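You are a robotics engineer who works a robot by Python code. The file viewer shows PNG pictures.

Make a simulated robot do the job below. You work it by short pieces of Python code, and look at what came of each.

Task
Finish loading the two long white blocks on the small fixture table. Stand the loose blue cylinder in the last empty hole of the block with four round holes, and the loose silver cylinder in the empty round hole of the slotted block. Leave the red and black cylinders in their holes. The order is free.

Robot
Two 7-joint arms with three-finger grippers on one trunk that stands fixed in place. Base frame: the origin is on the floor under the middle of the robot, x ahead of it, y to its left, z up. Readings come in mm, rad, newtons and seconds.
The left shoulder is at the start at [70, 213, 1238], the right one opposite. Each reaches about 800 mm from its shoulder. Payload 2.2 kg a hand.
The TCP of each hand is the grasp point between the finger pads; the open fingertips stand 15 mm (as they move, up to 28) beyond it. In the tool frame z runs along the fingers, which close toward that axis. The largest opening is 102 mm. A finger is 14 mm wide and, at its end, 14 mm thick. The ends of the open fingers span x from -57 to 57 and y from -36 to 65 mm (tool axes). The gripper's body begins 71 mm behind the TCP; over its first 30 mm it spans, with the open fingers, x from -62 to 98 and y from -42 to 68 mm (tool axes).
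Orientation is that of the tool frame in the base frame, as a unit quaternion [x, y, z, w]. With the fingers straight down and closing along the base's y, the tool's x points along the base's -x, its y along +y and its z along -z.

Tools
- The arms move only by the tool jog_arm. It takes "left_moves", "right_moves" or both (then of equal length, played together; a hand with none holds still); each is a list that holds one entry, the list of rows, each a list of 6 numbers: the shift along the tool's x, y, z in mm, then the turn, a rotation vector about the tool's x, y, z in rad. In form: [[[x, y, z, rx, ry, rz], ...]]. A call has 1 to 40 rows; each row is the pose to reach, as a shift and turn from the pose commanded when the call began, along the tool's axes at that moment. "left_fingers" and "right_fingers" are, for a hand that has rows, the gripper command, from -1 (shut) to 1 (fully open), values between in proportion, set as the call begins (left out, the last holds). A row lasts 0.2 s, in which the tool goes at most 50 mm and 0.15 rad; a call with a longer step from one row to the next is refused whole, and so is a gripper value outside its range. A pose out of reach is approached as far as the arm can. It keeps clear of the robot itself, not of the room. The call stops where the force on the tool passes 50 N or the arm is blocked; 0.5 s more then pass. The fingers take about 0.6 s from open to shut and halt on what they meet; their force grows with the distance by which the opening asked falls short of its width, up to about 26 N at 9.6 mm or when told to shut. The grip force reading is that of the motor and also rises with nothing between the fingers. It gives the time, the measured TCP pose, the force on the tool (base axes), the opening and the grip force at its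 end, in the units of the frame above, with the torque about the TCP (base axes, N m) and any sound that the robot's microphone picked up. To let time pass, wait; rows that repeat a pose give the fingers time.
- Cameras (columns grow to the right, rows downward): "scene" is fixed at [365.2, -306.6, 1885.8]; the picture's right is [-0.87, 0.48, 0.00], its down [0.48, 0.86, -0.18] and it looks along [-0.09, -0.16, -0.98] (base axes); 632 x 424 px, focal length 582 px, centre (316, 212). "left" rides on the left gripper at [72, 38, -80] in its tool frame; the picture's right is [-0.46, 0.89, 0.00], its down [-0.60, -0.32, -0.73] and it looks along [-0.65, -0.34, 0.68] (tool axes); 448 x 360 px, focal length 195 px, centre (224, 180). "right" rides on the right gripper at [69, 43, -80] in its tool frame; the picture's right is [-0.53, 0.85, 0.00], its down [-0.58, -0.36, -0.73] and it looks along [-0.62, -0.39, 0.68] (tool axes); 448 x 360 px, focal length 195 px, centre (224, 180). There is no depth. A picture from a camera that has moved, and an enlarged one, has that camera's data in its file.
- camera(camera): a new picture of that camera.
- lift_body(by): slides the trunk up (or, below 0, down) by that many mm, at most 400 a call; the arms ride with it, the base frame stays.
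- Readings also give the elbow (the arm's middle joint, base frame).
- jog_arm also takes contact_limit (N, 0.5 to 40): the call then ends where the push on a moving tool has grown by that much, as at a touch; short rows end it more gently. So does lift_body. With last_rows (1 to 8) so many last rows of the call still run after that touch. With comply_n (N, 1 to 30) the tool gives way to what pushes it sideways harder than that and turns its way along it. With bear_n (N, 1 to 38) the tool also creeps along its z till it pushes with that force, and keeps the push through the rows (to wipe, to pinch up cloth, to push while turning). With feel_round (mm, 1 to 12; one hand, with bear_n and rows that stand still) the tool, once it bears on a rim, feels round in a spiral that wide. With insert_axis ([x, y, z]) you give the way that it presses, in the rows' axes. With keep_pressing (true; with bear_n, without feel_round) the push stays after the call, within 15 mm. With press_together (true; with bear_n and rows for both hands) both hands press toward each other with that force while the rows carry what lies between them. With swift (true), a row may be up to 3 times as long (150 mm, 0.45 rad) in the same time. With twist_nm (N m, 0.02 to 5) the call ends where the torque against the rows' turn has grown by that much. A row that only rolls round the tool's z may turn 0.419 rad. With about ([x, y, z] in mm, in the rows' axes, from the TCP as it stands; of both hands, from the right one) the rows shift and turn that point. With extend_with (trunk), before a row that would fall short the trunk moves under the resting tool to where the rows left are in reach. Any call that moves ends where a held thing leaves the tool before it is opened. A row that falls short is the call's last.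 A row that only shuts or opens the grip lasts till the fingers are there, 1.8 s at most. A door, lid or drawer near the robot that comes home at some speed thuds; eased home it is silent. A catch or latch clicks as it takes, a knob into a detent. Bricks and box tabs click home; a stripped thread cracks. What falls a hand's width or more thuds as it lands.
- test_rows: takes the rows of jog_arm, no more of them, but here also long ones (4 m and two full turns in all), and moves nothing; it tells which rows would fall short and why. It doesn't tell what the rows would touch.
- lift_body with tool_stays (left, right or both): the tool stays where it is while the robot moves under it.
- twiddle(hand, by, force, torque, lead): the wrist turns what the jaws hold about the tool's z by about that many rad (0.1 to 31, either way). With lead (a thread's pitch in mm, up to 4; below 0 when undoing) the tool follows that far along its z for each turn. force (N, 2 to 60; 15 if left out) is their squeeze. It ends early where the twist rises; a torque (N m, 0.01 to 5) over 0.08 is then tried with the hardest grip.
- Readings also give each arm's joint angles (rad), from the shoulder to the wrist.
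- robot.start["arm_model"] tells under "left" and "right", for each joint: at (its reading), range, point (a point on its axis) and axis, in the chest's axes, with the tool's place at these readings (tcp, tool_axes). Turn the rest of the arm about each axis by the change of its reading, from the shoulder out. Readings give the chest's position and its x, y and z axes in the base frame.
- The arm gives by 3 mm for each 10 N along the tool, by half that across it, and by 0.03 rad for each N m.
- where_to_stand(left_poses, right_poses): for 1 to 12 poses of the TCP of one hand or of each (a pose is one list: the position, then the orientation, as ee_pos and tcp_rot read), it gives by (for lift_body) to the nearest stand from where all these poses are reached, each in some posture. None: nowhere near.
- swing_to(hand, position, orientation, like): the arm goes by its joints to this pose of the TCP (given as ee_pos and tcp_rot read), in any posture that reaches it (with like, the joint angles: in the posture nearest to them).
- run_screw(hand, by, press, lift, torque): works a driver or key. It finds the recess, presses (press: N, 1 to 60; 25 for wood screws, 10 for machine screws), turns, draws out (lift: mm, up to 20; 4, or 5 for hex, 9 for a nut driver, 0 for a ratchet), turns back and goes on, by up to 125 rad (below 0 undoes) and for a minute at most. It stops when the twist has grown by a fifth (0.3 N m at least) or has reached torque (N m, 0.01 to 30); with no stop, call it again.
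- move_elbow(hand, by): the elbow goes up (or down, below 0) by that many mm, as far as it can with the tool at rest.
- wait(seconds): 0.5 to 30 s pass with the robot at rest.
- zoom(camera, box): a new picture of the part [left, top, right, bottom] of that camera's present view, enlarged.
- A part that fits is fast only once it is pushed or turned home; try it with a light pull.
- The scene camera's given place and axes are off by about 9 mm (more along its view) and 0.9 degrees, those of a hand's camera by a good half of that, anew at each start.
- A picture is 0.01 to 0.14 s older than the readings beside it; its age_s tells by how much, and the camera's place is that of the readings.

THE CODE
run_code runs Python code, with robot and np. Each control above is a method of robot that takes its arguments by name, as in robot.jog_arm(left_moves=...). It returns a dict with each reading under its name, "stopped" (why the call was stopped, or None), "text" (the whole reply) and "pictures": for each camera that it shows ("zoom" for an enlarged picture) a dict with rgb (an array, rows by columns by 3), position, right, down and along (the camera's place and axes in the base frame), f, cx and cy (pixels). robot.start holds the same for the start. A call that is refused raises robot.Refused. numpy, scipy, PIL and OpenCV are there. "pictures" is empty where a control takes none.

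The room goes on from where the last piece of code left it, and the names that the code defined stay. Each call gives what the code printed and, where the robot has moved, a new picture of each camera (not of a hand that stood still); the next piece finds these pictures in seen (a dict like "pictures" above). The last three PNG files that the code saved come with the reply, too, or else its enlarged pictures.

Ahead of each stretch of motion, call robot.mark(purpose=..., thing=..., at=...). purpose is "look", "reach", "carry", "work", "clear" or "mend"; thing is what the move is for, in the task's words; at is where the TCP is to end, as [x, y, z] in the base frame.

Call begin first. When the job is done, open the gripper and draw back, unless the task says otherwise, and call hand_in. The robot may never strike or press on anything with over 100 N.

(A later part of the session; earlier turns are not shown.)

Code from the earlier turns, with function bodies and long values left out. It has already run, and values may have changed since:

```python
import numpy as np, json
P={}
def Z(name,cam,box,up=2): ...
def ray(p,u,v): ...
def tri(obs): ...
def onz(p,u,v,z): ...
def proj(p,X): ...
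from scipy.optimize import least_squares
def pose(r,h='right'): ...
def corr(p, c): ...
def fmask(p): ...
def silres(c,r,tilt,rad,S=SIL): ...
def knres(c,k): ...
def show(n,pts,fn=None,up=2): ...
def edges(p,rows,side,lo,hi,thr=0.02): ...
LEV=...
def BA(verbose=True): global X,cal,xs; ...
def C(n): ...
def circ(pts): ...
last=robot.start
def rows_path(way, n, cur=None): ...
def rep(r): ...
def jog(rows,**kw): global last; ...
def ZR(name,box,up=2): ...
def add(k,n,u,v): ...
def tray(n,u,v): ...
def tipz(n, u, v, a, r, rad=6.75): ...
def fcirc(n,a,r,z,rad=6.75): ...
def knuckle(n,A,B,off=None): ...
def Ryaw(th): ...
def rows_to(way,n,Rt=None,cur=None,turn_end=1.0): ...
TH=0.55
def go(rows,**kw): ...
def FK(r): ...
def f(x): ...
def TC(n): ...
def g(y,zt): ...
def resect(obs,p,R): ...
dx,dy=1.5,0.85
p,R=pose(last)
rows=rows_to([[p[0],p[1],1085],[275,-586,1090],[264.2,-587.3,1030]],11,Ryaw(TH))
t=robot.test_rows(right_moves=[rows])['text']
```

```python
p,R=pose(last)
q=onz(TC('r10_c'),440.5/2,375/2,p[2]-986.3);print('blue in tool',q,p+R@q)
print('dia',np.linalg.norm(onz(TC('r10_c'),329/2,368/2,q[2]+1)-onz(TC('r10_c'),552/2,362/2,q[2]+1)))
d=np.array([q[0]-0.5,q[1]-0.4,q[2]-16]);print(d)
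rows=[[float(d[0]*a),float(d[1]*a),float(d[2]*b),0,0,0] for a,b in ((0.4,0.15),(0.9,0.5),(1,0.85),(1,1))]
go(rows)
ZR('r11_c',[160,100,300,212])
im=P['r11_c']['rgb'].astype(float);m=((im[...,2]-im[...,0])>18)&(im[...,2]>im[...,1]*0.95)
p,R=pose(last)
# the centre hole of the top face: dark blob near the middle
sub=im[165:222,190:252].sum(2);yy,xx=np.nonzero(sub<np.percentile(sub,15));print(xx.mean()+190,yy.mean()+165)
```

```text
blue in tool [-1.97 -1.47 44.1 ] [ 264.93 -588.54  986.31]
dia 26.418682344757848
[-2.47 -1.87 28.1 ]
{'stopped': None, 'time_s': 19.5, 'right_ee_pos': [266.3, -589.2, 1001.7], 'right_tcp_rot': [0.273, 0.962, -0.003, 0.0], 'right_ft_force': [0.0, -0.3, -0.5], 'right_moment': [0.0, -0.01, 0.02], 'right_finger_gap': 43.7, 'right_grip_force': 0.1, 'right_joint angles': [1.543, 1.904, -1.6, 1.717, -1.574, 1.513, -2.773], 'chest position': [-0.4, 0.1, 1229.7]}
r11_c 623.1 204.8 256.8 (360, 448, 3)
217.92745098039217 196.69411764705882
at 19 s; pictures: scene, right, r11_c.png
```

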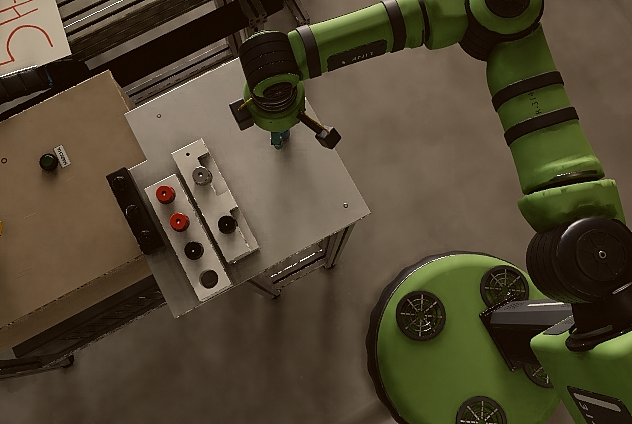

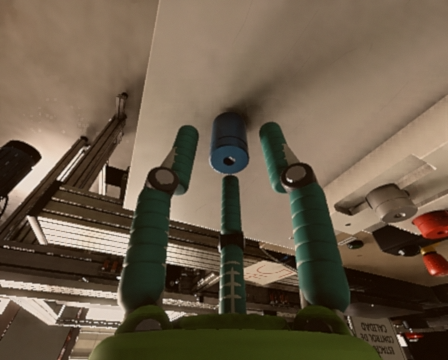

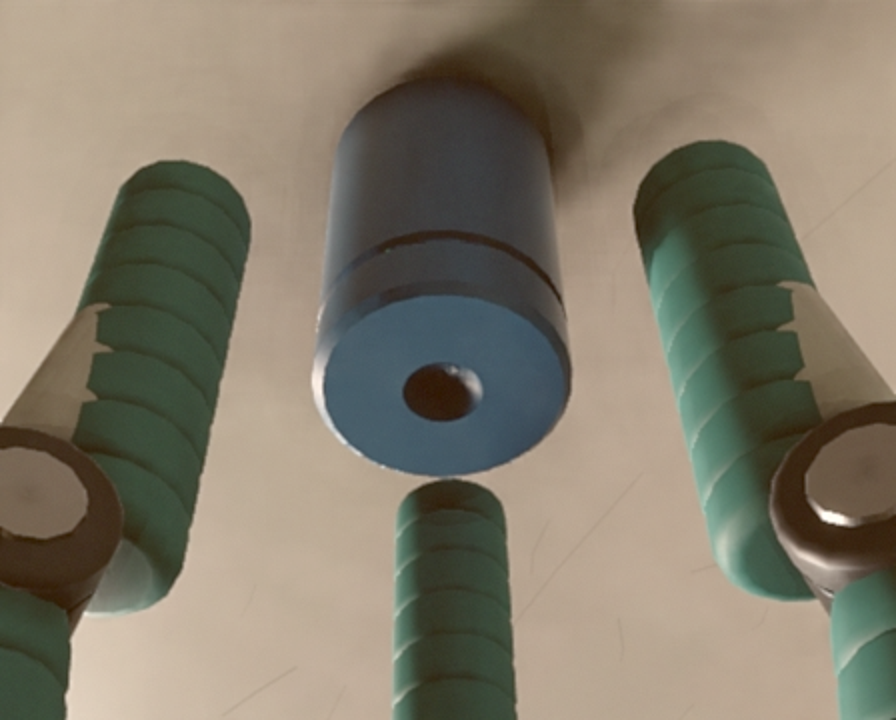

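```python
LEV=[g_ for g_ in LEV if 'blue' not in g_]
add('blue','r10_c',440.5,375);add('blue','r11_c',443,392);add('blue','r6_b',88,450);add('silver','r4_cyl',440,387)
BA(False)
p,R=pose(last);n='r11_c'
for zt in (10,11,12,13,16):
    print(zt,onz(TC(n),443/2,392/2,zt),np.linalg.norm(onz(TC(n),312/2,384/2,zt+1)-onz(TC(n),572/2,376/2,zt+1)))
bot=np.array([onz(TC(n),u/2,v/2,p[2]-951.3-1) for u,v in [(341,137),(360,108),(395,85),(440,77),(485,84),(525,108),(548,143)]]);print('blue bottom',circ(bot))
bot=np.array([onz(TC('r4_cyl'),u/2,v/2,1002.3-951.3-1) for u,v in [(335,172),(355,140),(392,116),(435,108),(480,115),(520,140),(543,175)]]);print('silver bottom',circ(bot))
```

```text
right [-1.02 -1.9  -4.89] [-0.09 -0.5  -0.18] [0.14 1.55 1.51]
scene [ 0.57 10.65 10.8 ] [ 0.11  0.64 -1.17] [2.25 2.1  2.3 ]
left [-1.23  1.42 -2.34] [ 0.05  0.03 -0.44] [1.65 2.2  2.02]
[ 58.62  -0.02   6.94  65.82   8.19 -34.61] cost 69.68748010652156
blue [ 264.91 -586.36  989.23] [0.22 0.3  2.15]
silver [ 283.46 -529.18  986.56] [0.29 0.43 2.18]
pin [ 415.44 -614.93  980.81] [0.46 0.47 2.2 ]
slotc1 [ 385.15 -627.75  980.65] [0.43 0.49 2.2 ]
slotc2 [ 437.62 -627.61  980.59] [0.49 0.49 2.2 ]
red1 [ 474.13 -571.05  995.71] [0.48 0.43 2.18]
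red2 [ 473.9  -521.72  995.63] [0.48 0.39 2.18]
hole4 [ 472.48 -422.68  981.97] [0.46 0.37 2.19]
fourc1 [ 446.11 -400.16  981.75] [0.43 0.36 2.18]
fourc2 [ 498.64 -399.99  982.02] [0.5  0.39 2.2 ]
fourc1b [ 446.48 -399.88  953.32] [0.45 0.37 2.2 ]
screw [ 428.66 -427.77  953.2 ] [0.49 0.43 2.24]
black [ 472.81 -471.7   995.34] [0.48 0.44 2.21]
10 [ 4.12  2.29 10.  ] 24.860474018511876
11 [ 3.37  1.84 11.  ] 25.13387297150986
12 [ 2.62  1.39 12.  ] 25.407271924507857
13 [ 1.87  0.93 13.  ] 25.680670877505868
16 [-0.38 -0.42 16.  ] 26.500867736499842
blue bottom (array([2.78, 1.69]), np.float64(13.039505527261253), np.float64(0.08064410351068098))
silver bottom (array([-0.52, -0.97]), np.float64(13.162070029549806), np.float64(0.0584920952967295))
at 19 s; pictures: none, as the robot has not moved
```

```python
def depth(n,rim,floor,zt):
    c,r,e=circ(np.array([onz(C(n),u/2,v/2,zt) for u,v in rim]))
    s=least_squares(lambda d:[np.linalg.norm(onz(C(n),u/2,v/2,zt-d[0])[:2]-c)-r for u,v in floor],[20.]);return c,r,s.x,np.std(s.fun)
print('hole4',depth('s_four',[(530,532),(646,415),(763,530),(646,648),(564,450),(728,614)],[(557,545),(570,490),(610,445),(660,427),(565,590)],X['hole4'][2]))
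print('slot',depth('s_slot',[(401,572),(420,510),(470,468),(508,460),(430,642),(510,678),(570,661),(600,637)],[(428,600),(440,552),(480,510),(530,494),(570,497)],X['pin'][2]))
ZR('r11_s',[350,165,448,243])
```

```text
hole4 (array([ 472.76, -422.87]), np.float64(14.71655480562217), array([18.61]), np.float64(0.08406280285622733))
slot (array([ 411.1 , -570.82]), np.float64(14.684124968549485), array([17.89]), np.float64(0.07325996714734435))
r11_s 890.1 -576.0 70.3 (360, 448, 3)
at 19 s; pictures: r11_s.png
```

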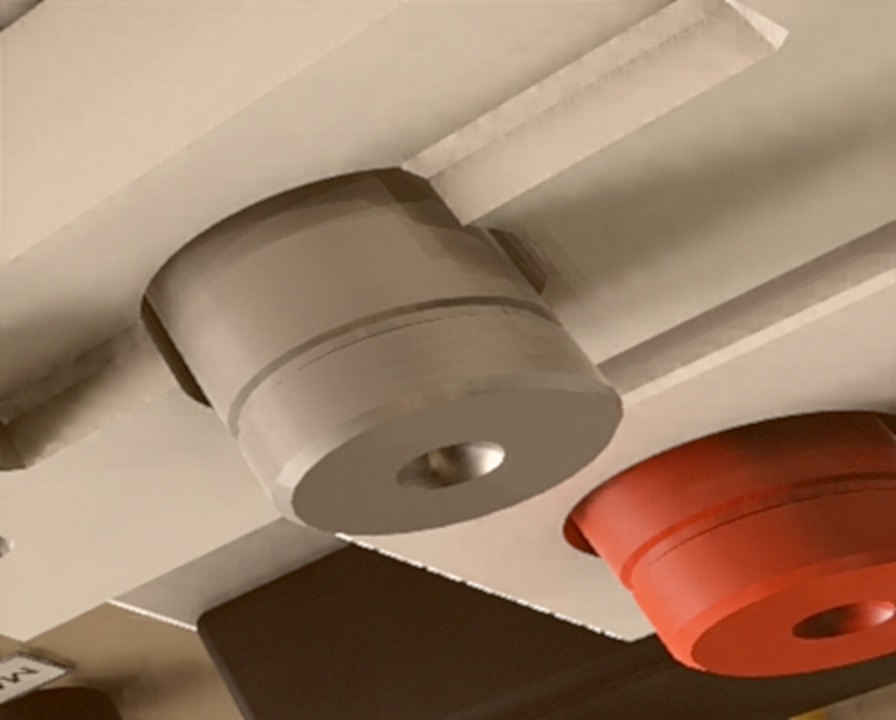

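```python
go([[2.7,1.5,-1.0,0,0,0]])
jog([[0,0,0,0,0,0]],right_fingers=-0.75)
ZR('r12_c',[160,100,300,212])
```

```text
{'stopped': None, 'time_s': 20.3, 'right_ee_pos': [263.6, -585.7, 1001.5], 'right_tcp_rot': [0.275, 0.961, -0.003, 0.0], 'right_ft_force': [0.0, -0.2, 0.3], 'right_moment': [0.0, -0.03, -0.02], 'right_finger_gap': 43.7, 'right_grip_force': 0.1, 'right_joint angles': [1.564, 1.915, -1.611, 1.735, -1.581, 1.525, -2.766], 'chest position': [0.1, -0.8, 1228.5]}
{'stopped': None, 'time_s': 20.8, 'right_ee_pos': [263.8, -585.4, 1002.0], 'right_tcp_rot': [0.275, 0.961, -0.003, 0.0], 'right_ft_force': [0.3, 0.2, 0.5], 'right_moment': [0.02, 0.01, 0.0], 'right_finger_gap': 22.4, 'right_grip_force': 25.8, 'right_joint angles': [1.567, 1.915, -1.611, 1.735, -1.581, 1.529, -2.765], 'chest position': [-0.0, -0.6, 1228.0]}
r12_c 623.1 204.8 256.8 (360, 448, 3)
at 21 s; pictures: scene, right, r12_c.png
```

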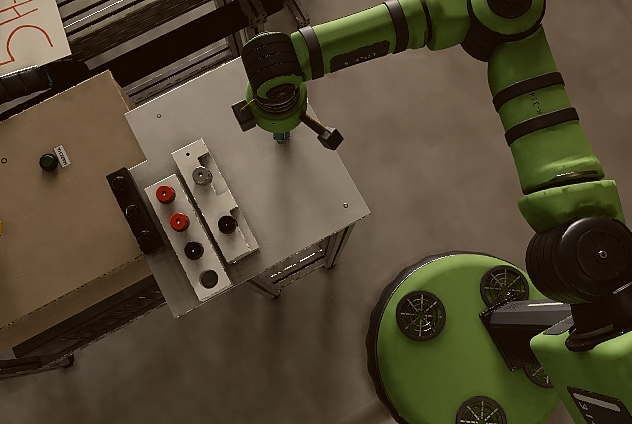

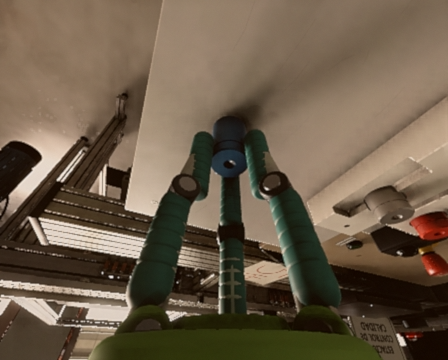

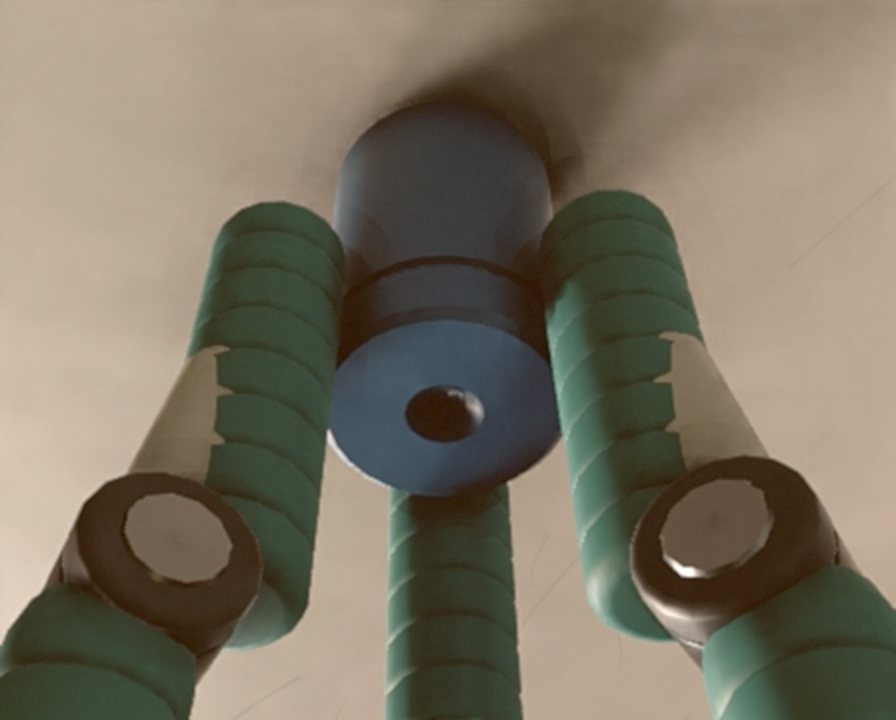

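```python
p,R=pose(last)
H2=np.array([473.0,-424.3])
robot.mark(purpose='carry',thing='blue cylinder to the last empty hole of the four-hole block',at=[473.0,-424.3,1013])
rows=rows_to([[p[0],p[1],1095],[H2[0]-8,H2[1]-6,1125],[H2[0],H2[1],1045]],14,Ryaw(0.35))
print(np.array([p+R@np.array(r[:3]) for r in rows]))
go(rows)
ZR('r13_h',[180,80,280,160]);ZR('r13_w',[100,20,400,260])
```

```text
[[ 263.93 -585.3  1006.03]
 [ 265.79 -583.86 1017.68]
 [ 272.88 -578.4  1034.55]
 [ 287.28 -567.3  1052.31]
 [ 308.07 -551.27 1067.78]
 [ 333.3  -531.83 1079.68]
 [ 360.97 -510.51 1087.53]
 [ 389.2  -488.76 1091.04]
 [ 416.13 -468.02 1089.95]
 [ 439.82 -449.78 1084.04]
 [ 458.1  -435.72 1073.38]
 [ 468.77 -427.53 1059.89]
 [ 472.43 -424.73 1048.97]
 [ 473.   -424.3  1045.  ]]
{'stopped': None, 'time_s': 24.1, 'right_ee_pos': [471.8, -424.1, 1047.0], 'right_tcp_rot': [0.173, 0.985, 0.004, 0.0], 'right_ft_force': [-0.9, 0.0, 0.0], 'right_moment': [-0.01, -0.02, 0.0], 'right_finger_gap': 22.4, 'right_grip_force': 25.8, 'right_joint angles': [1.482, 1.22, -1.367, 1.552, -1.597, 1.684, -2.468], 'chest position': [-0.7, -0.4, 1233.9]}
r13_h 872.3 197.1 448.8 (360, 448, 3)
r13_w 290.8 185.2 239.7 (360, 448, 3)
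at 24 s; pictures: scene, right, r13_h.png, r13_w.png
```

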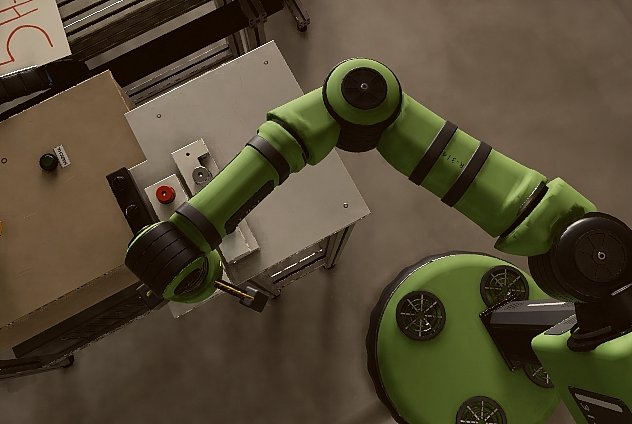

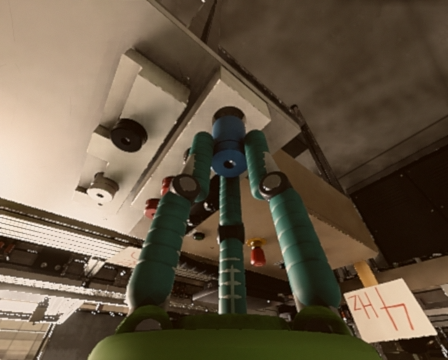

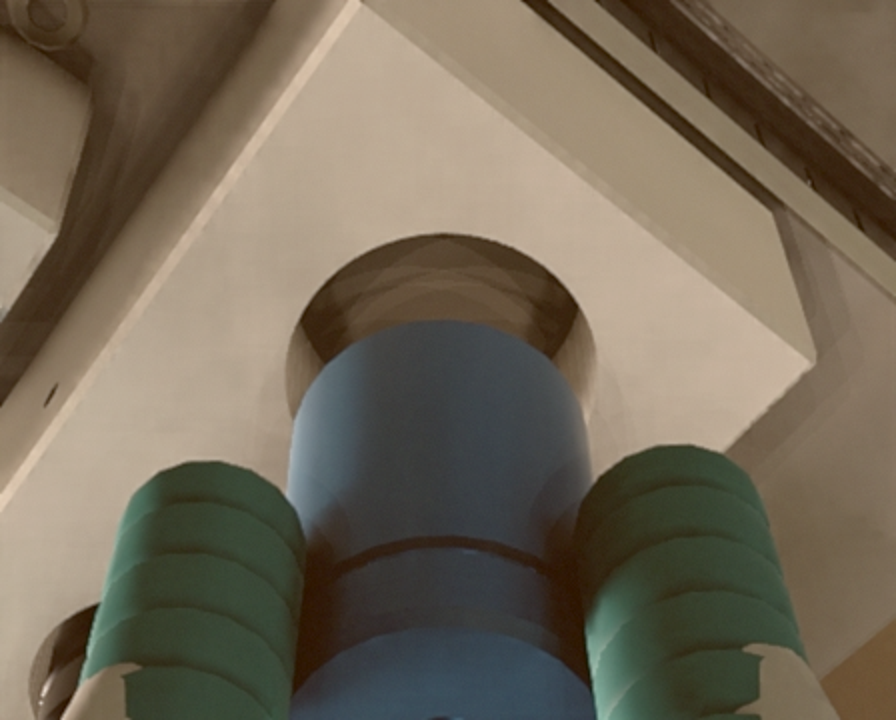

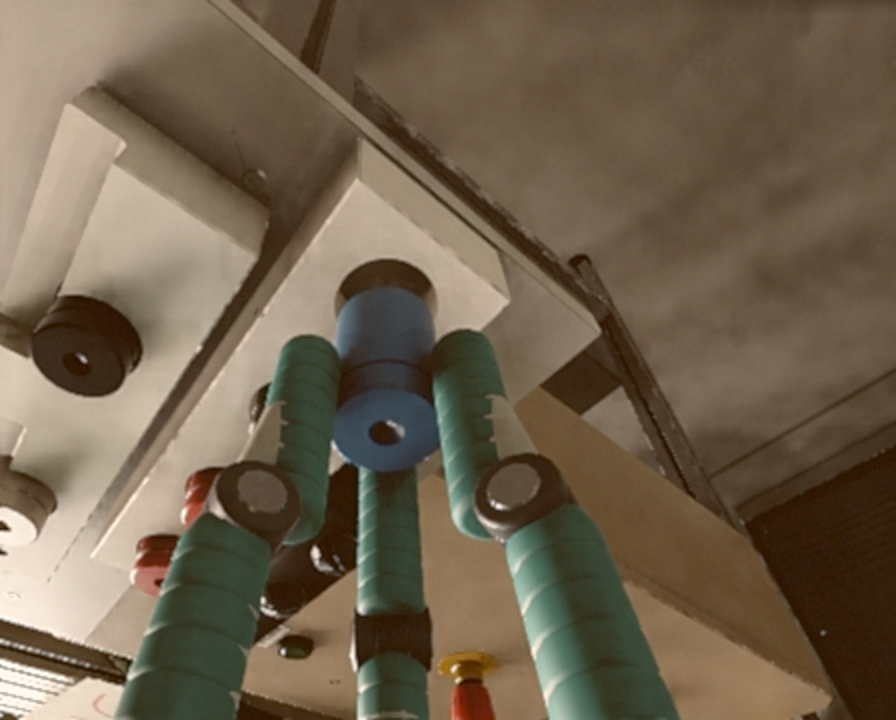

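```python
p,R=pose(last);n='r13_h'
top=[(293,415),(286,375),(290,342),(302,313),(330,281),(370,252),(410,237),(445,233),(490,239),(530,256),(560,281),(580,308),(593,340),(597,375),(592,410)]
for zt in (64,65,66,67,68):
    print(zt,circ(np.array([onz(TC(n),u/2,v/2,zt) for u,v in top])),'block width',np.linalg.norm(onz(TC(n),359/2,2/2,zt)-onz(TC(n),814/2,362/2,zt)))
for zb in (49,50,51):
    print('foot',zb,circ(np.array([onz(TC(n),u/2,v/2,zb) for u,v in [(298,408),(324,366),(360,340),(400,325),(445,320),(490,326),(525,341),(553,361),(578,398)]])))
print(np.linalg.norm(X['fourc1']-X['fourc2']))
p2,R2=resect([('fourc1',n,359,2),('fourc2',n,814,362),('screw','r13_w',255,180),('fourc1b','r13_w',360,140)],p,R)
print(R2.T@(np.r_[472.76,-422.87,X['hole4'][2]]-p2))
```

```text
64 (array([-0.85, -0.16]), np.float64(14.221090395232576), np.float64(0.07662536421058373)) block width 50.99319192505904
65 (array([-1.35, -0.46]), np.float64(14.31989522651721), np.float64(0.0771577394344606)) block width 51.34748077245359
66 (array([-1.85, -0.76]), np.float64(14.418700057801853), np.float64(0.07769011465833826)) block width 51.701769619848136
67 (array([-2.36, -1.06]), np.float64(14.517504889086483), np.float64(0.07822248988221761)) block width 52.056058467242686
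68 (array([-2.86, -1.35]), np.float64(14.616309720371124), np.float64(0.07875486510609458)) block width 52.41034731463723
foot 49 (array([0.69, 0.41]), np.float64(12.81845969508698), np.float64(0.05620431879718073))
foot 50 (array([0.14, 0.08]), np.float64(12.9178806830205), np.float64(0.05664024394215881))
foot 51 (array([-0.41, -0.25]), np.float64(13.017301670954023), np.float64(0.05707616908713439))
52.53728261849342
shift [-1.08  2.84  2.  ] rot [-2.84 -1.25  2.87] res [-0.09 -0.64 -0.05  0.07 -0.38  0.74  0.55 -0.18]
[-2.41 -1.2  67.03]
at 24 s; pictures: none, as the robot has not moved
```

```python
go([[-1.1,-0.5,3,0,0,0],[-2.3,-1.05,8.5,0,0,0],[-2.6,-1.2,13,0,0,0]],contact_limit=4)
ZR('r14_h',[190,90,270,154])
```

```text
{'stopped': None, 'time_s': 25.3, 'right_ee_pos': [474.2, -426.0, 1033.6], 'right_tcp_rot': [0.173, 0.985, 0.004, 0.0], 'right_ft_force': [-0.2, 0.4, -0.5], 'right_moment': [0.04, -0.01, -0.03], 'right_finger_gap': 22.4, 'right_grip_force': 25.9, 'right_joint angles': [1.457, 1.213, -1.374, 1.534, -1.607, 1.653, -2.48], 'chest position': [-0.7, -0.4, 1233.9]}
r14_h 1090.3 190.4 504.8 (360, 448, 3)
at 25 s; pictures: scene, right, r14_h.png
```

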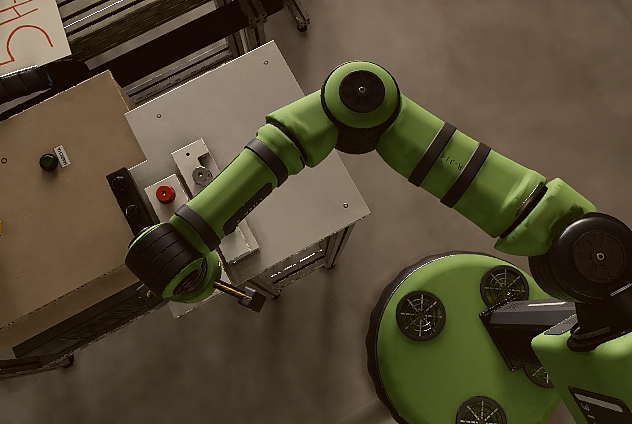

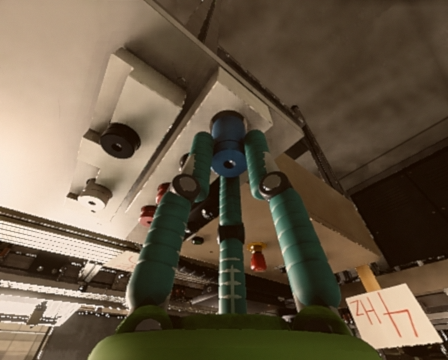

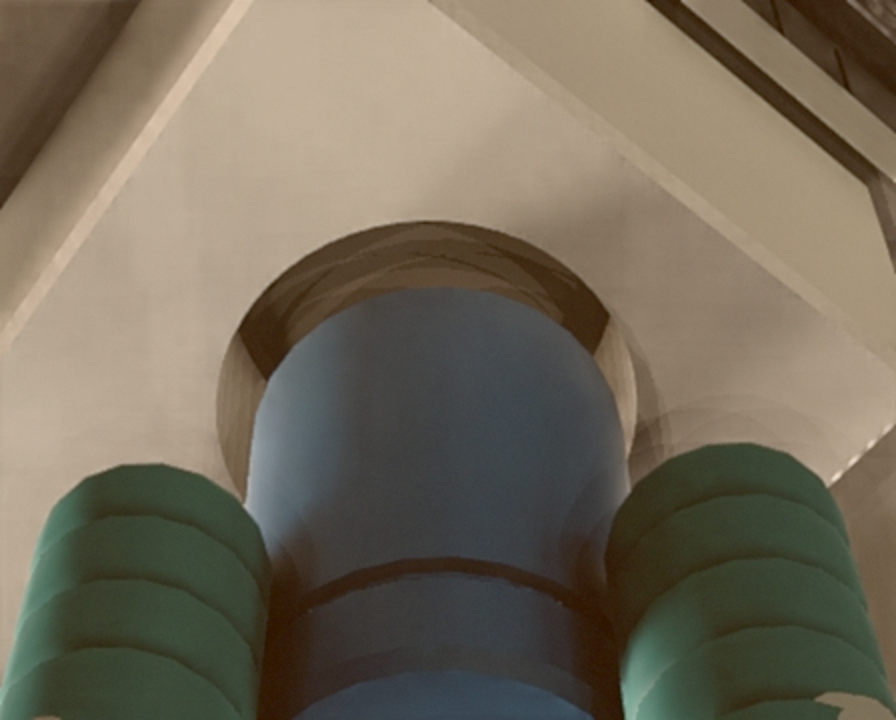

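```python
n='r14_h'
top=[(232,485),(216,415),(222,368),(240,326),(280,279),(330,243),(380,226),(430,221),(480,227),(530,246),(575,278),(609,315),(630,360),(637,405),(630,455)]
for zt in (52,53,54,55): print(zt,circ(np.array([onz(TC(n),u/2,v/2,zt) for u,v in top])))
c=circ(np.array([onz(TC(n),u/2,v/2,53.6) for u,v in top]))[0]
off=c-[0.14,0.08];print('off',off)
if np.linalg.norm(off)<2.5:
    dx,dy=map(float,off)
    go([[dx,dy,z,0,0,0] for z in (0.5,2.5,6,10,14,17,19.5,21.5,23,24.5,26,27.5)],contact_limit=3.5)
    ZR('r15_h',[160,90,300,202])
```

```text
52 (array([2.12, 0.4 ]), np.float64(14.413888446581124), np.float64(0.0769162856613156))
53 (array([1.59, 0.08]), np.float64(14.523141578372513), np.float64(0.07749928900045115))
54 (array([ 1.07, -0.25]), np.float64(14.632394710163915), np.float64(0.0780822923395851))
55 (array([ 0.54, -0.57]), np.float64(14.741647841955297), np.float64(0.07866529567871865))
off [ 1.14 -0.2 ]
{'stopped': "stopped in row 12 (right hand): the force on the tool changed by as much as was asked; the commanded pose now lies on the row's line, as far along as the tool got", 'time_s': 28.2, 'right_ee_pos': [472.5, -426.5, 1011.8], 'right_tcp_rot': [0.174, 0.985, 0.006, 0.0], 'right_ft_force': [0.1, 0.2, -0.1], 'right_moment': [0.01, -0.03, 0.01], 'right_finger_gap': 22.4, 'right_grip_force': 26.0, 'right_joint angles': [1.41, 1.222, -1.386, 1.543, -1.62, 1.599, -2.478], 'chest position': [-0.7, -0.4, 1233.8]}
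r15_h 623.1 204.8 288.8 (360, 448, 3)
at 28 s; pictures: scene, right, r15_h.png
```

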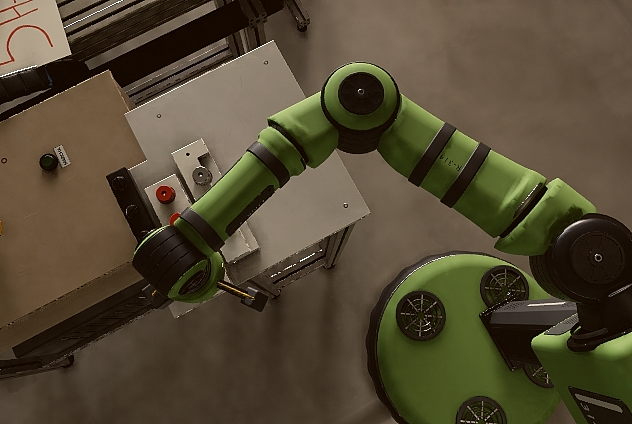

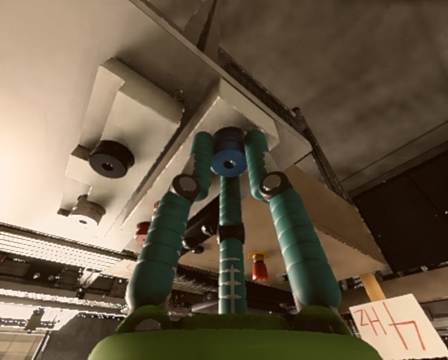

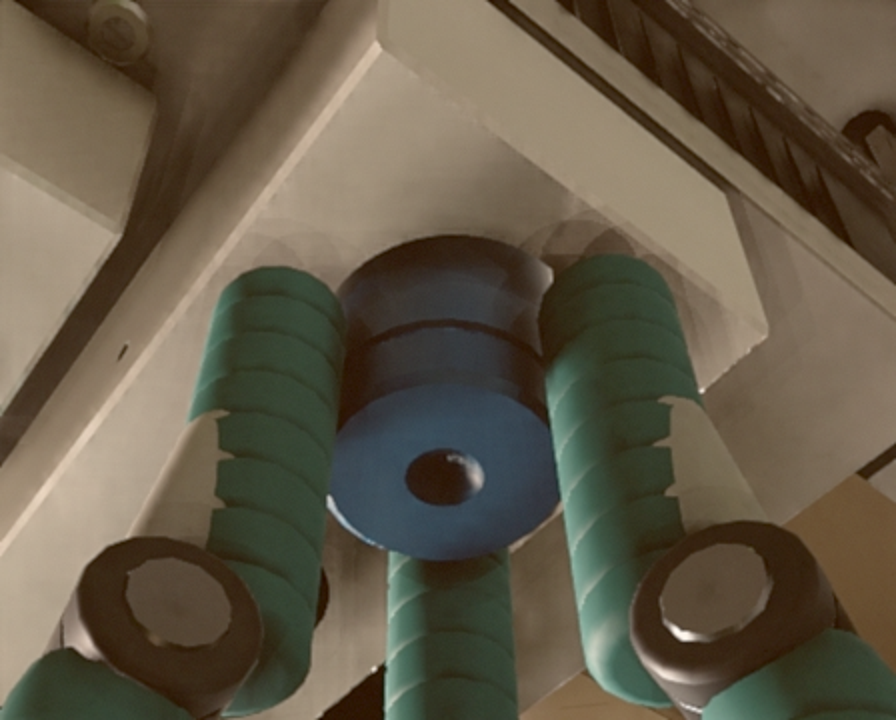

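```python
p,R=pose(last)
robot.mark(purpose='clear',thing='blue cylinder',at=[340,-370,1170])
go([[0,0,z,0,0,0] for z in (0,0,-3,-14,-32,-50)],right_fingers=-0.1)
p,R=pose(last)
go(rows_to([[p[0]-10,p[1]+4,1140],[340,-370,1170]],8),right_fingers=1)
z=Z('s_end','scene',[130,125,280,315]);z['kind']='scene'
z=Z('s_four2','scene',[155,235,260,305]);z['kind']='scene'
```

```text
{'stopped': None, 'time_s': 30.2, 'right_ee_pos': [471.9, -426.6, 1062.6], 'right_tcp_rot': [0.172, 0.985, 0.004, 0.001], 'right_ft_force': [-0.9, 0.7, -0.1], 'right_moment': [0.0, 0.02, 0.02], 'right_finger_gap': 43.4, 'right_grip_force': 0.1, 'right_joint angles': [1.496, 1.216, -1.333, 1.538, -1.595, 1.73, -2.475], 'chest position': [-0.8, -0.4, 1233.8]}
{'stopped': None, 'time_s': 32.3, 'right_ee_pos': [341.5, -369.7, 1168.3], 'right_tcp_rot': [0.172, 0.985, 0.003, 0.002], 'right_ft_force': [-0.7, 0.3, 0.5], 'right_moment': [-0.03, 0.0, 0.0], 'right_finger_gap': 99.5, 'right_grip_force': 0.1, 'right_joint angles': [1.674, 1.435, -1.138, 2.066, -1.281, 2.019, -2.091], 'chest position': [-0.8, -0.4, 1233.9]}
s_end 1299.8 563.7 194.1 (424, 632, 3)
s_four2 3505.9 969.1 -137.1 (424, 632, 3)
at 32 s; pictures: scene, right, s_end.png, s_four2.png
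```

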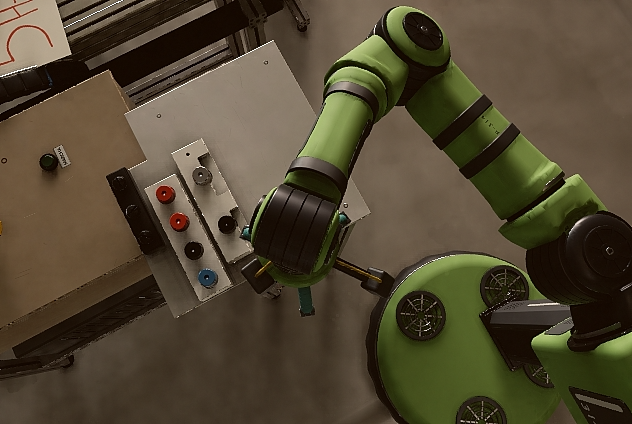

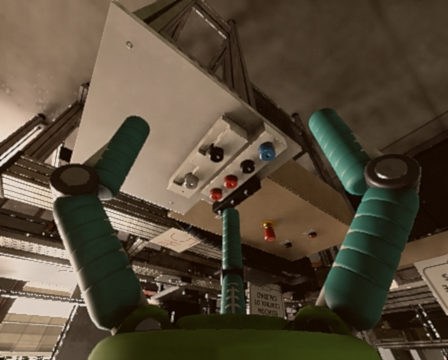

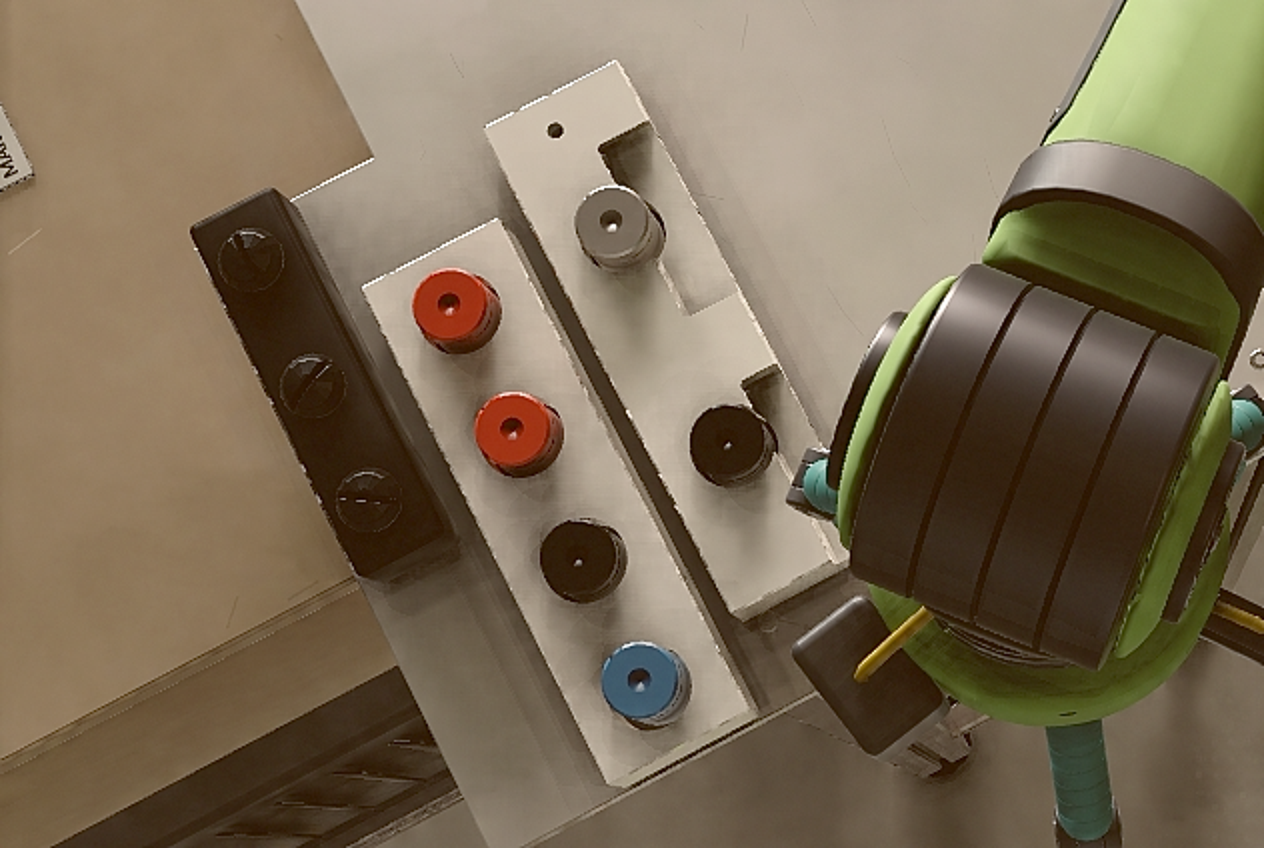

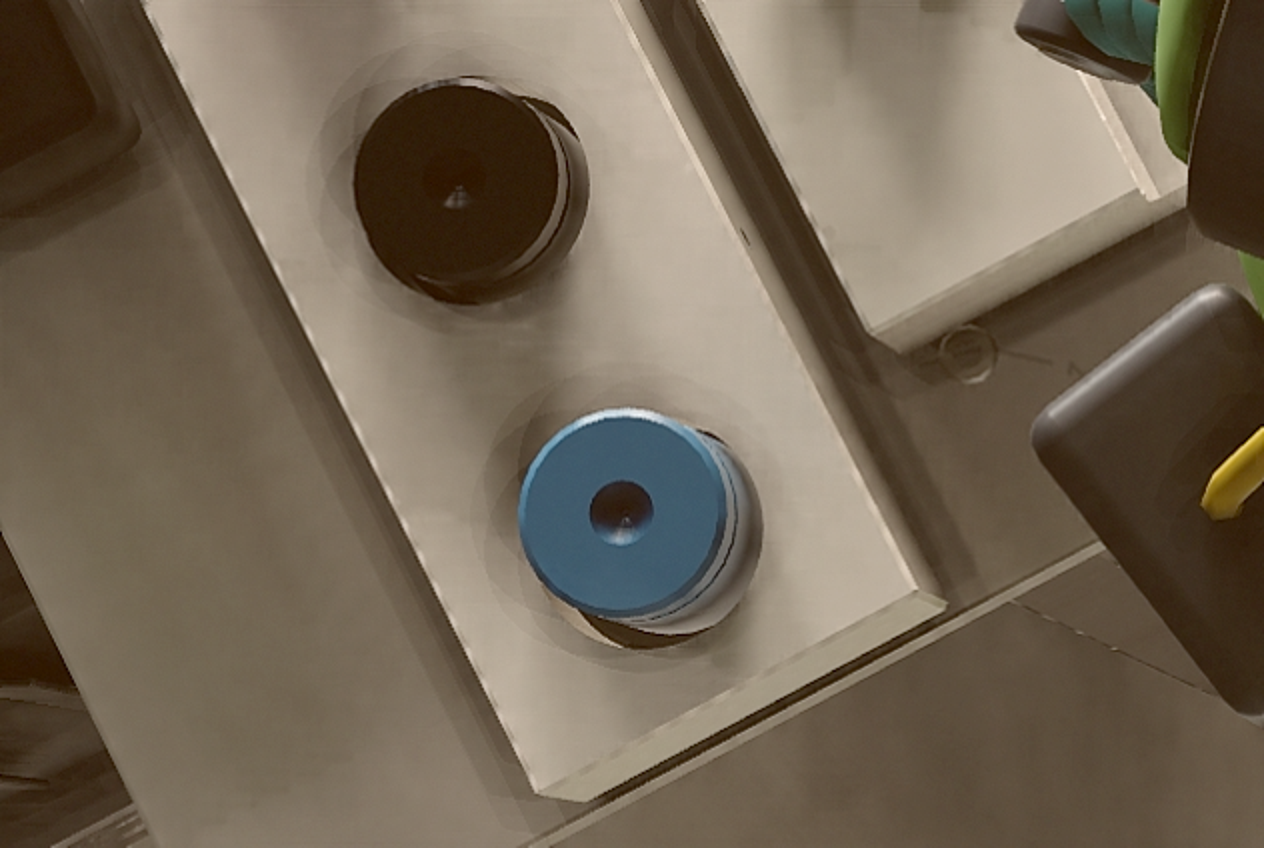

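```python
ZR('r_end',[165,105,300,213]);
```

```text
r_end 646.1 195.8 249.7 (360, 448, 3)
at 32 s; pictures: r_end.png
```

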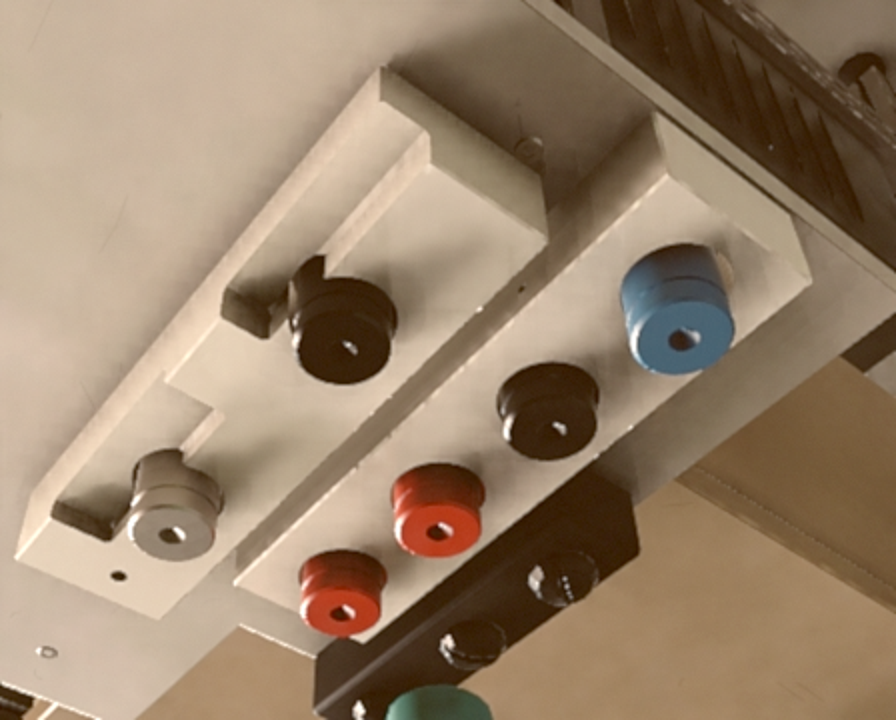

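Request:
hand_in()

```text
Handed in.
```

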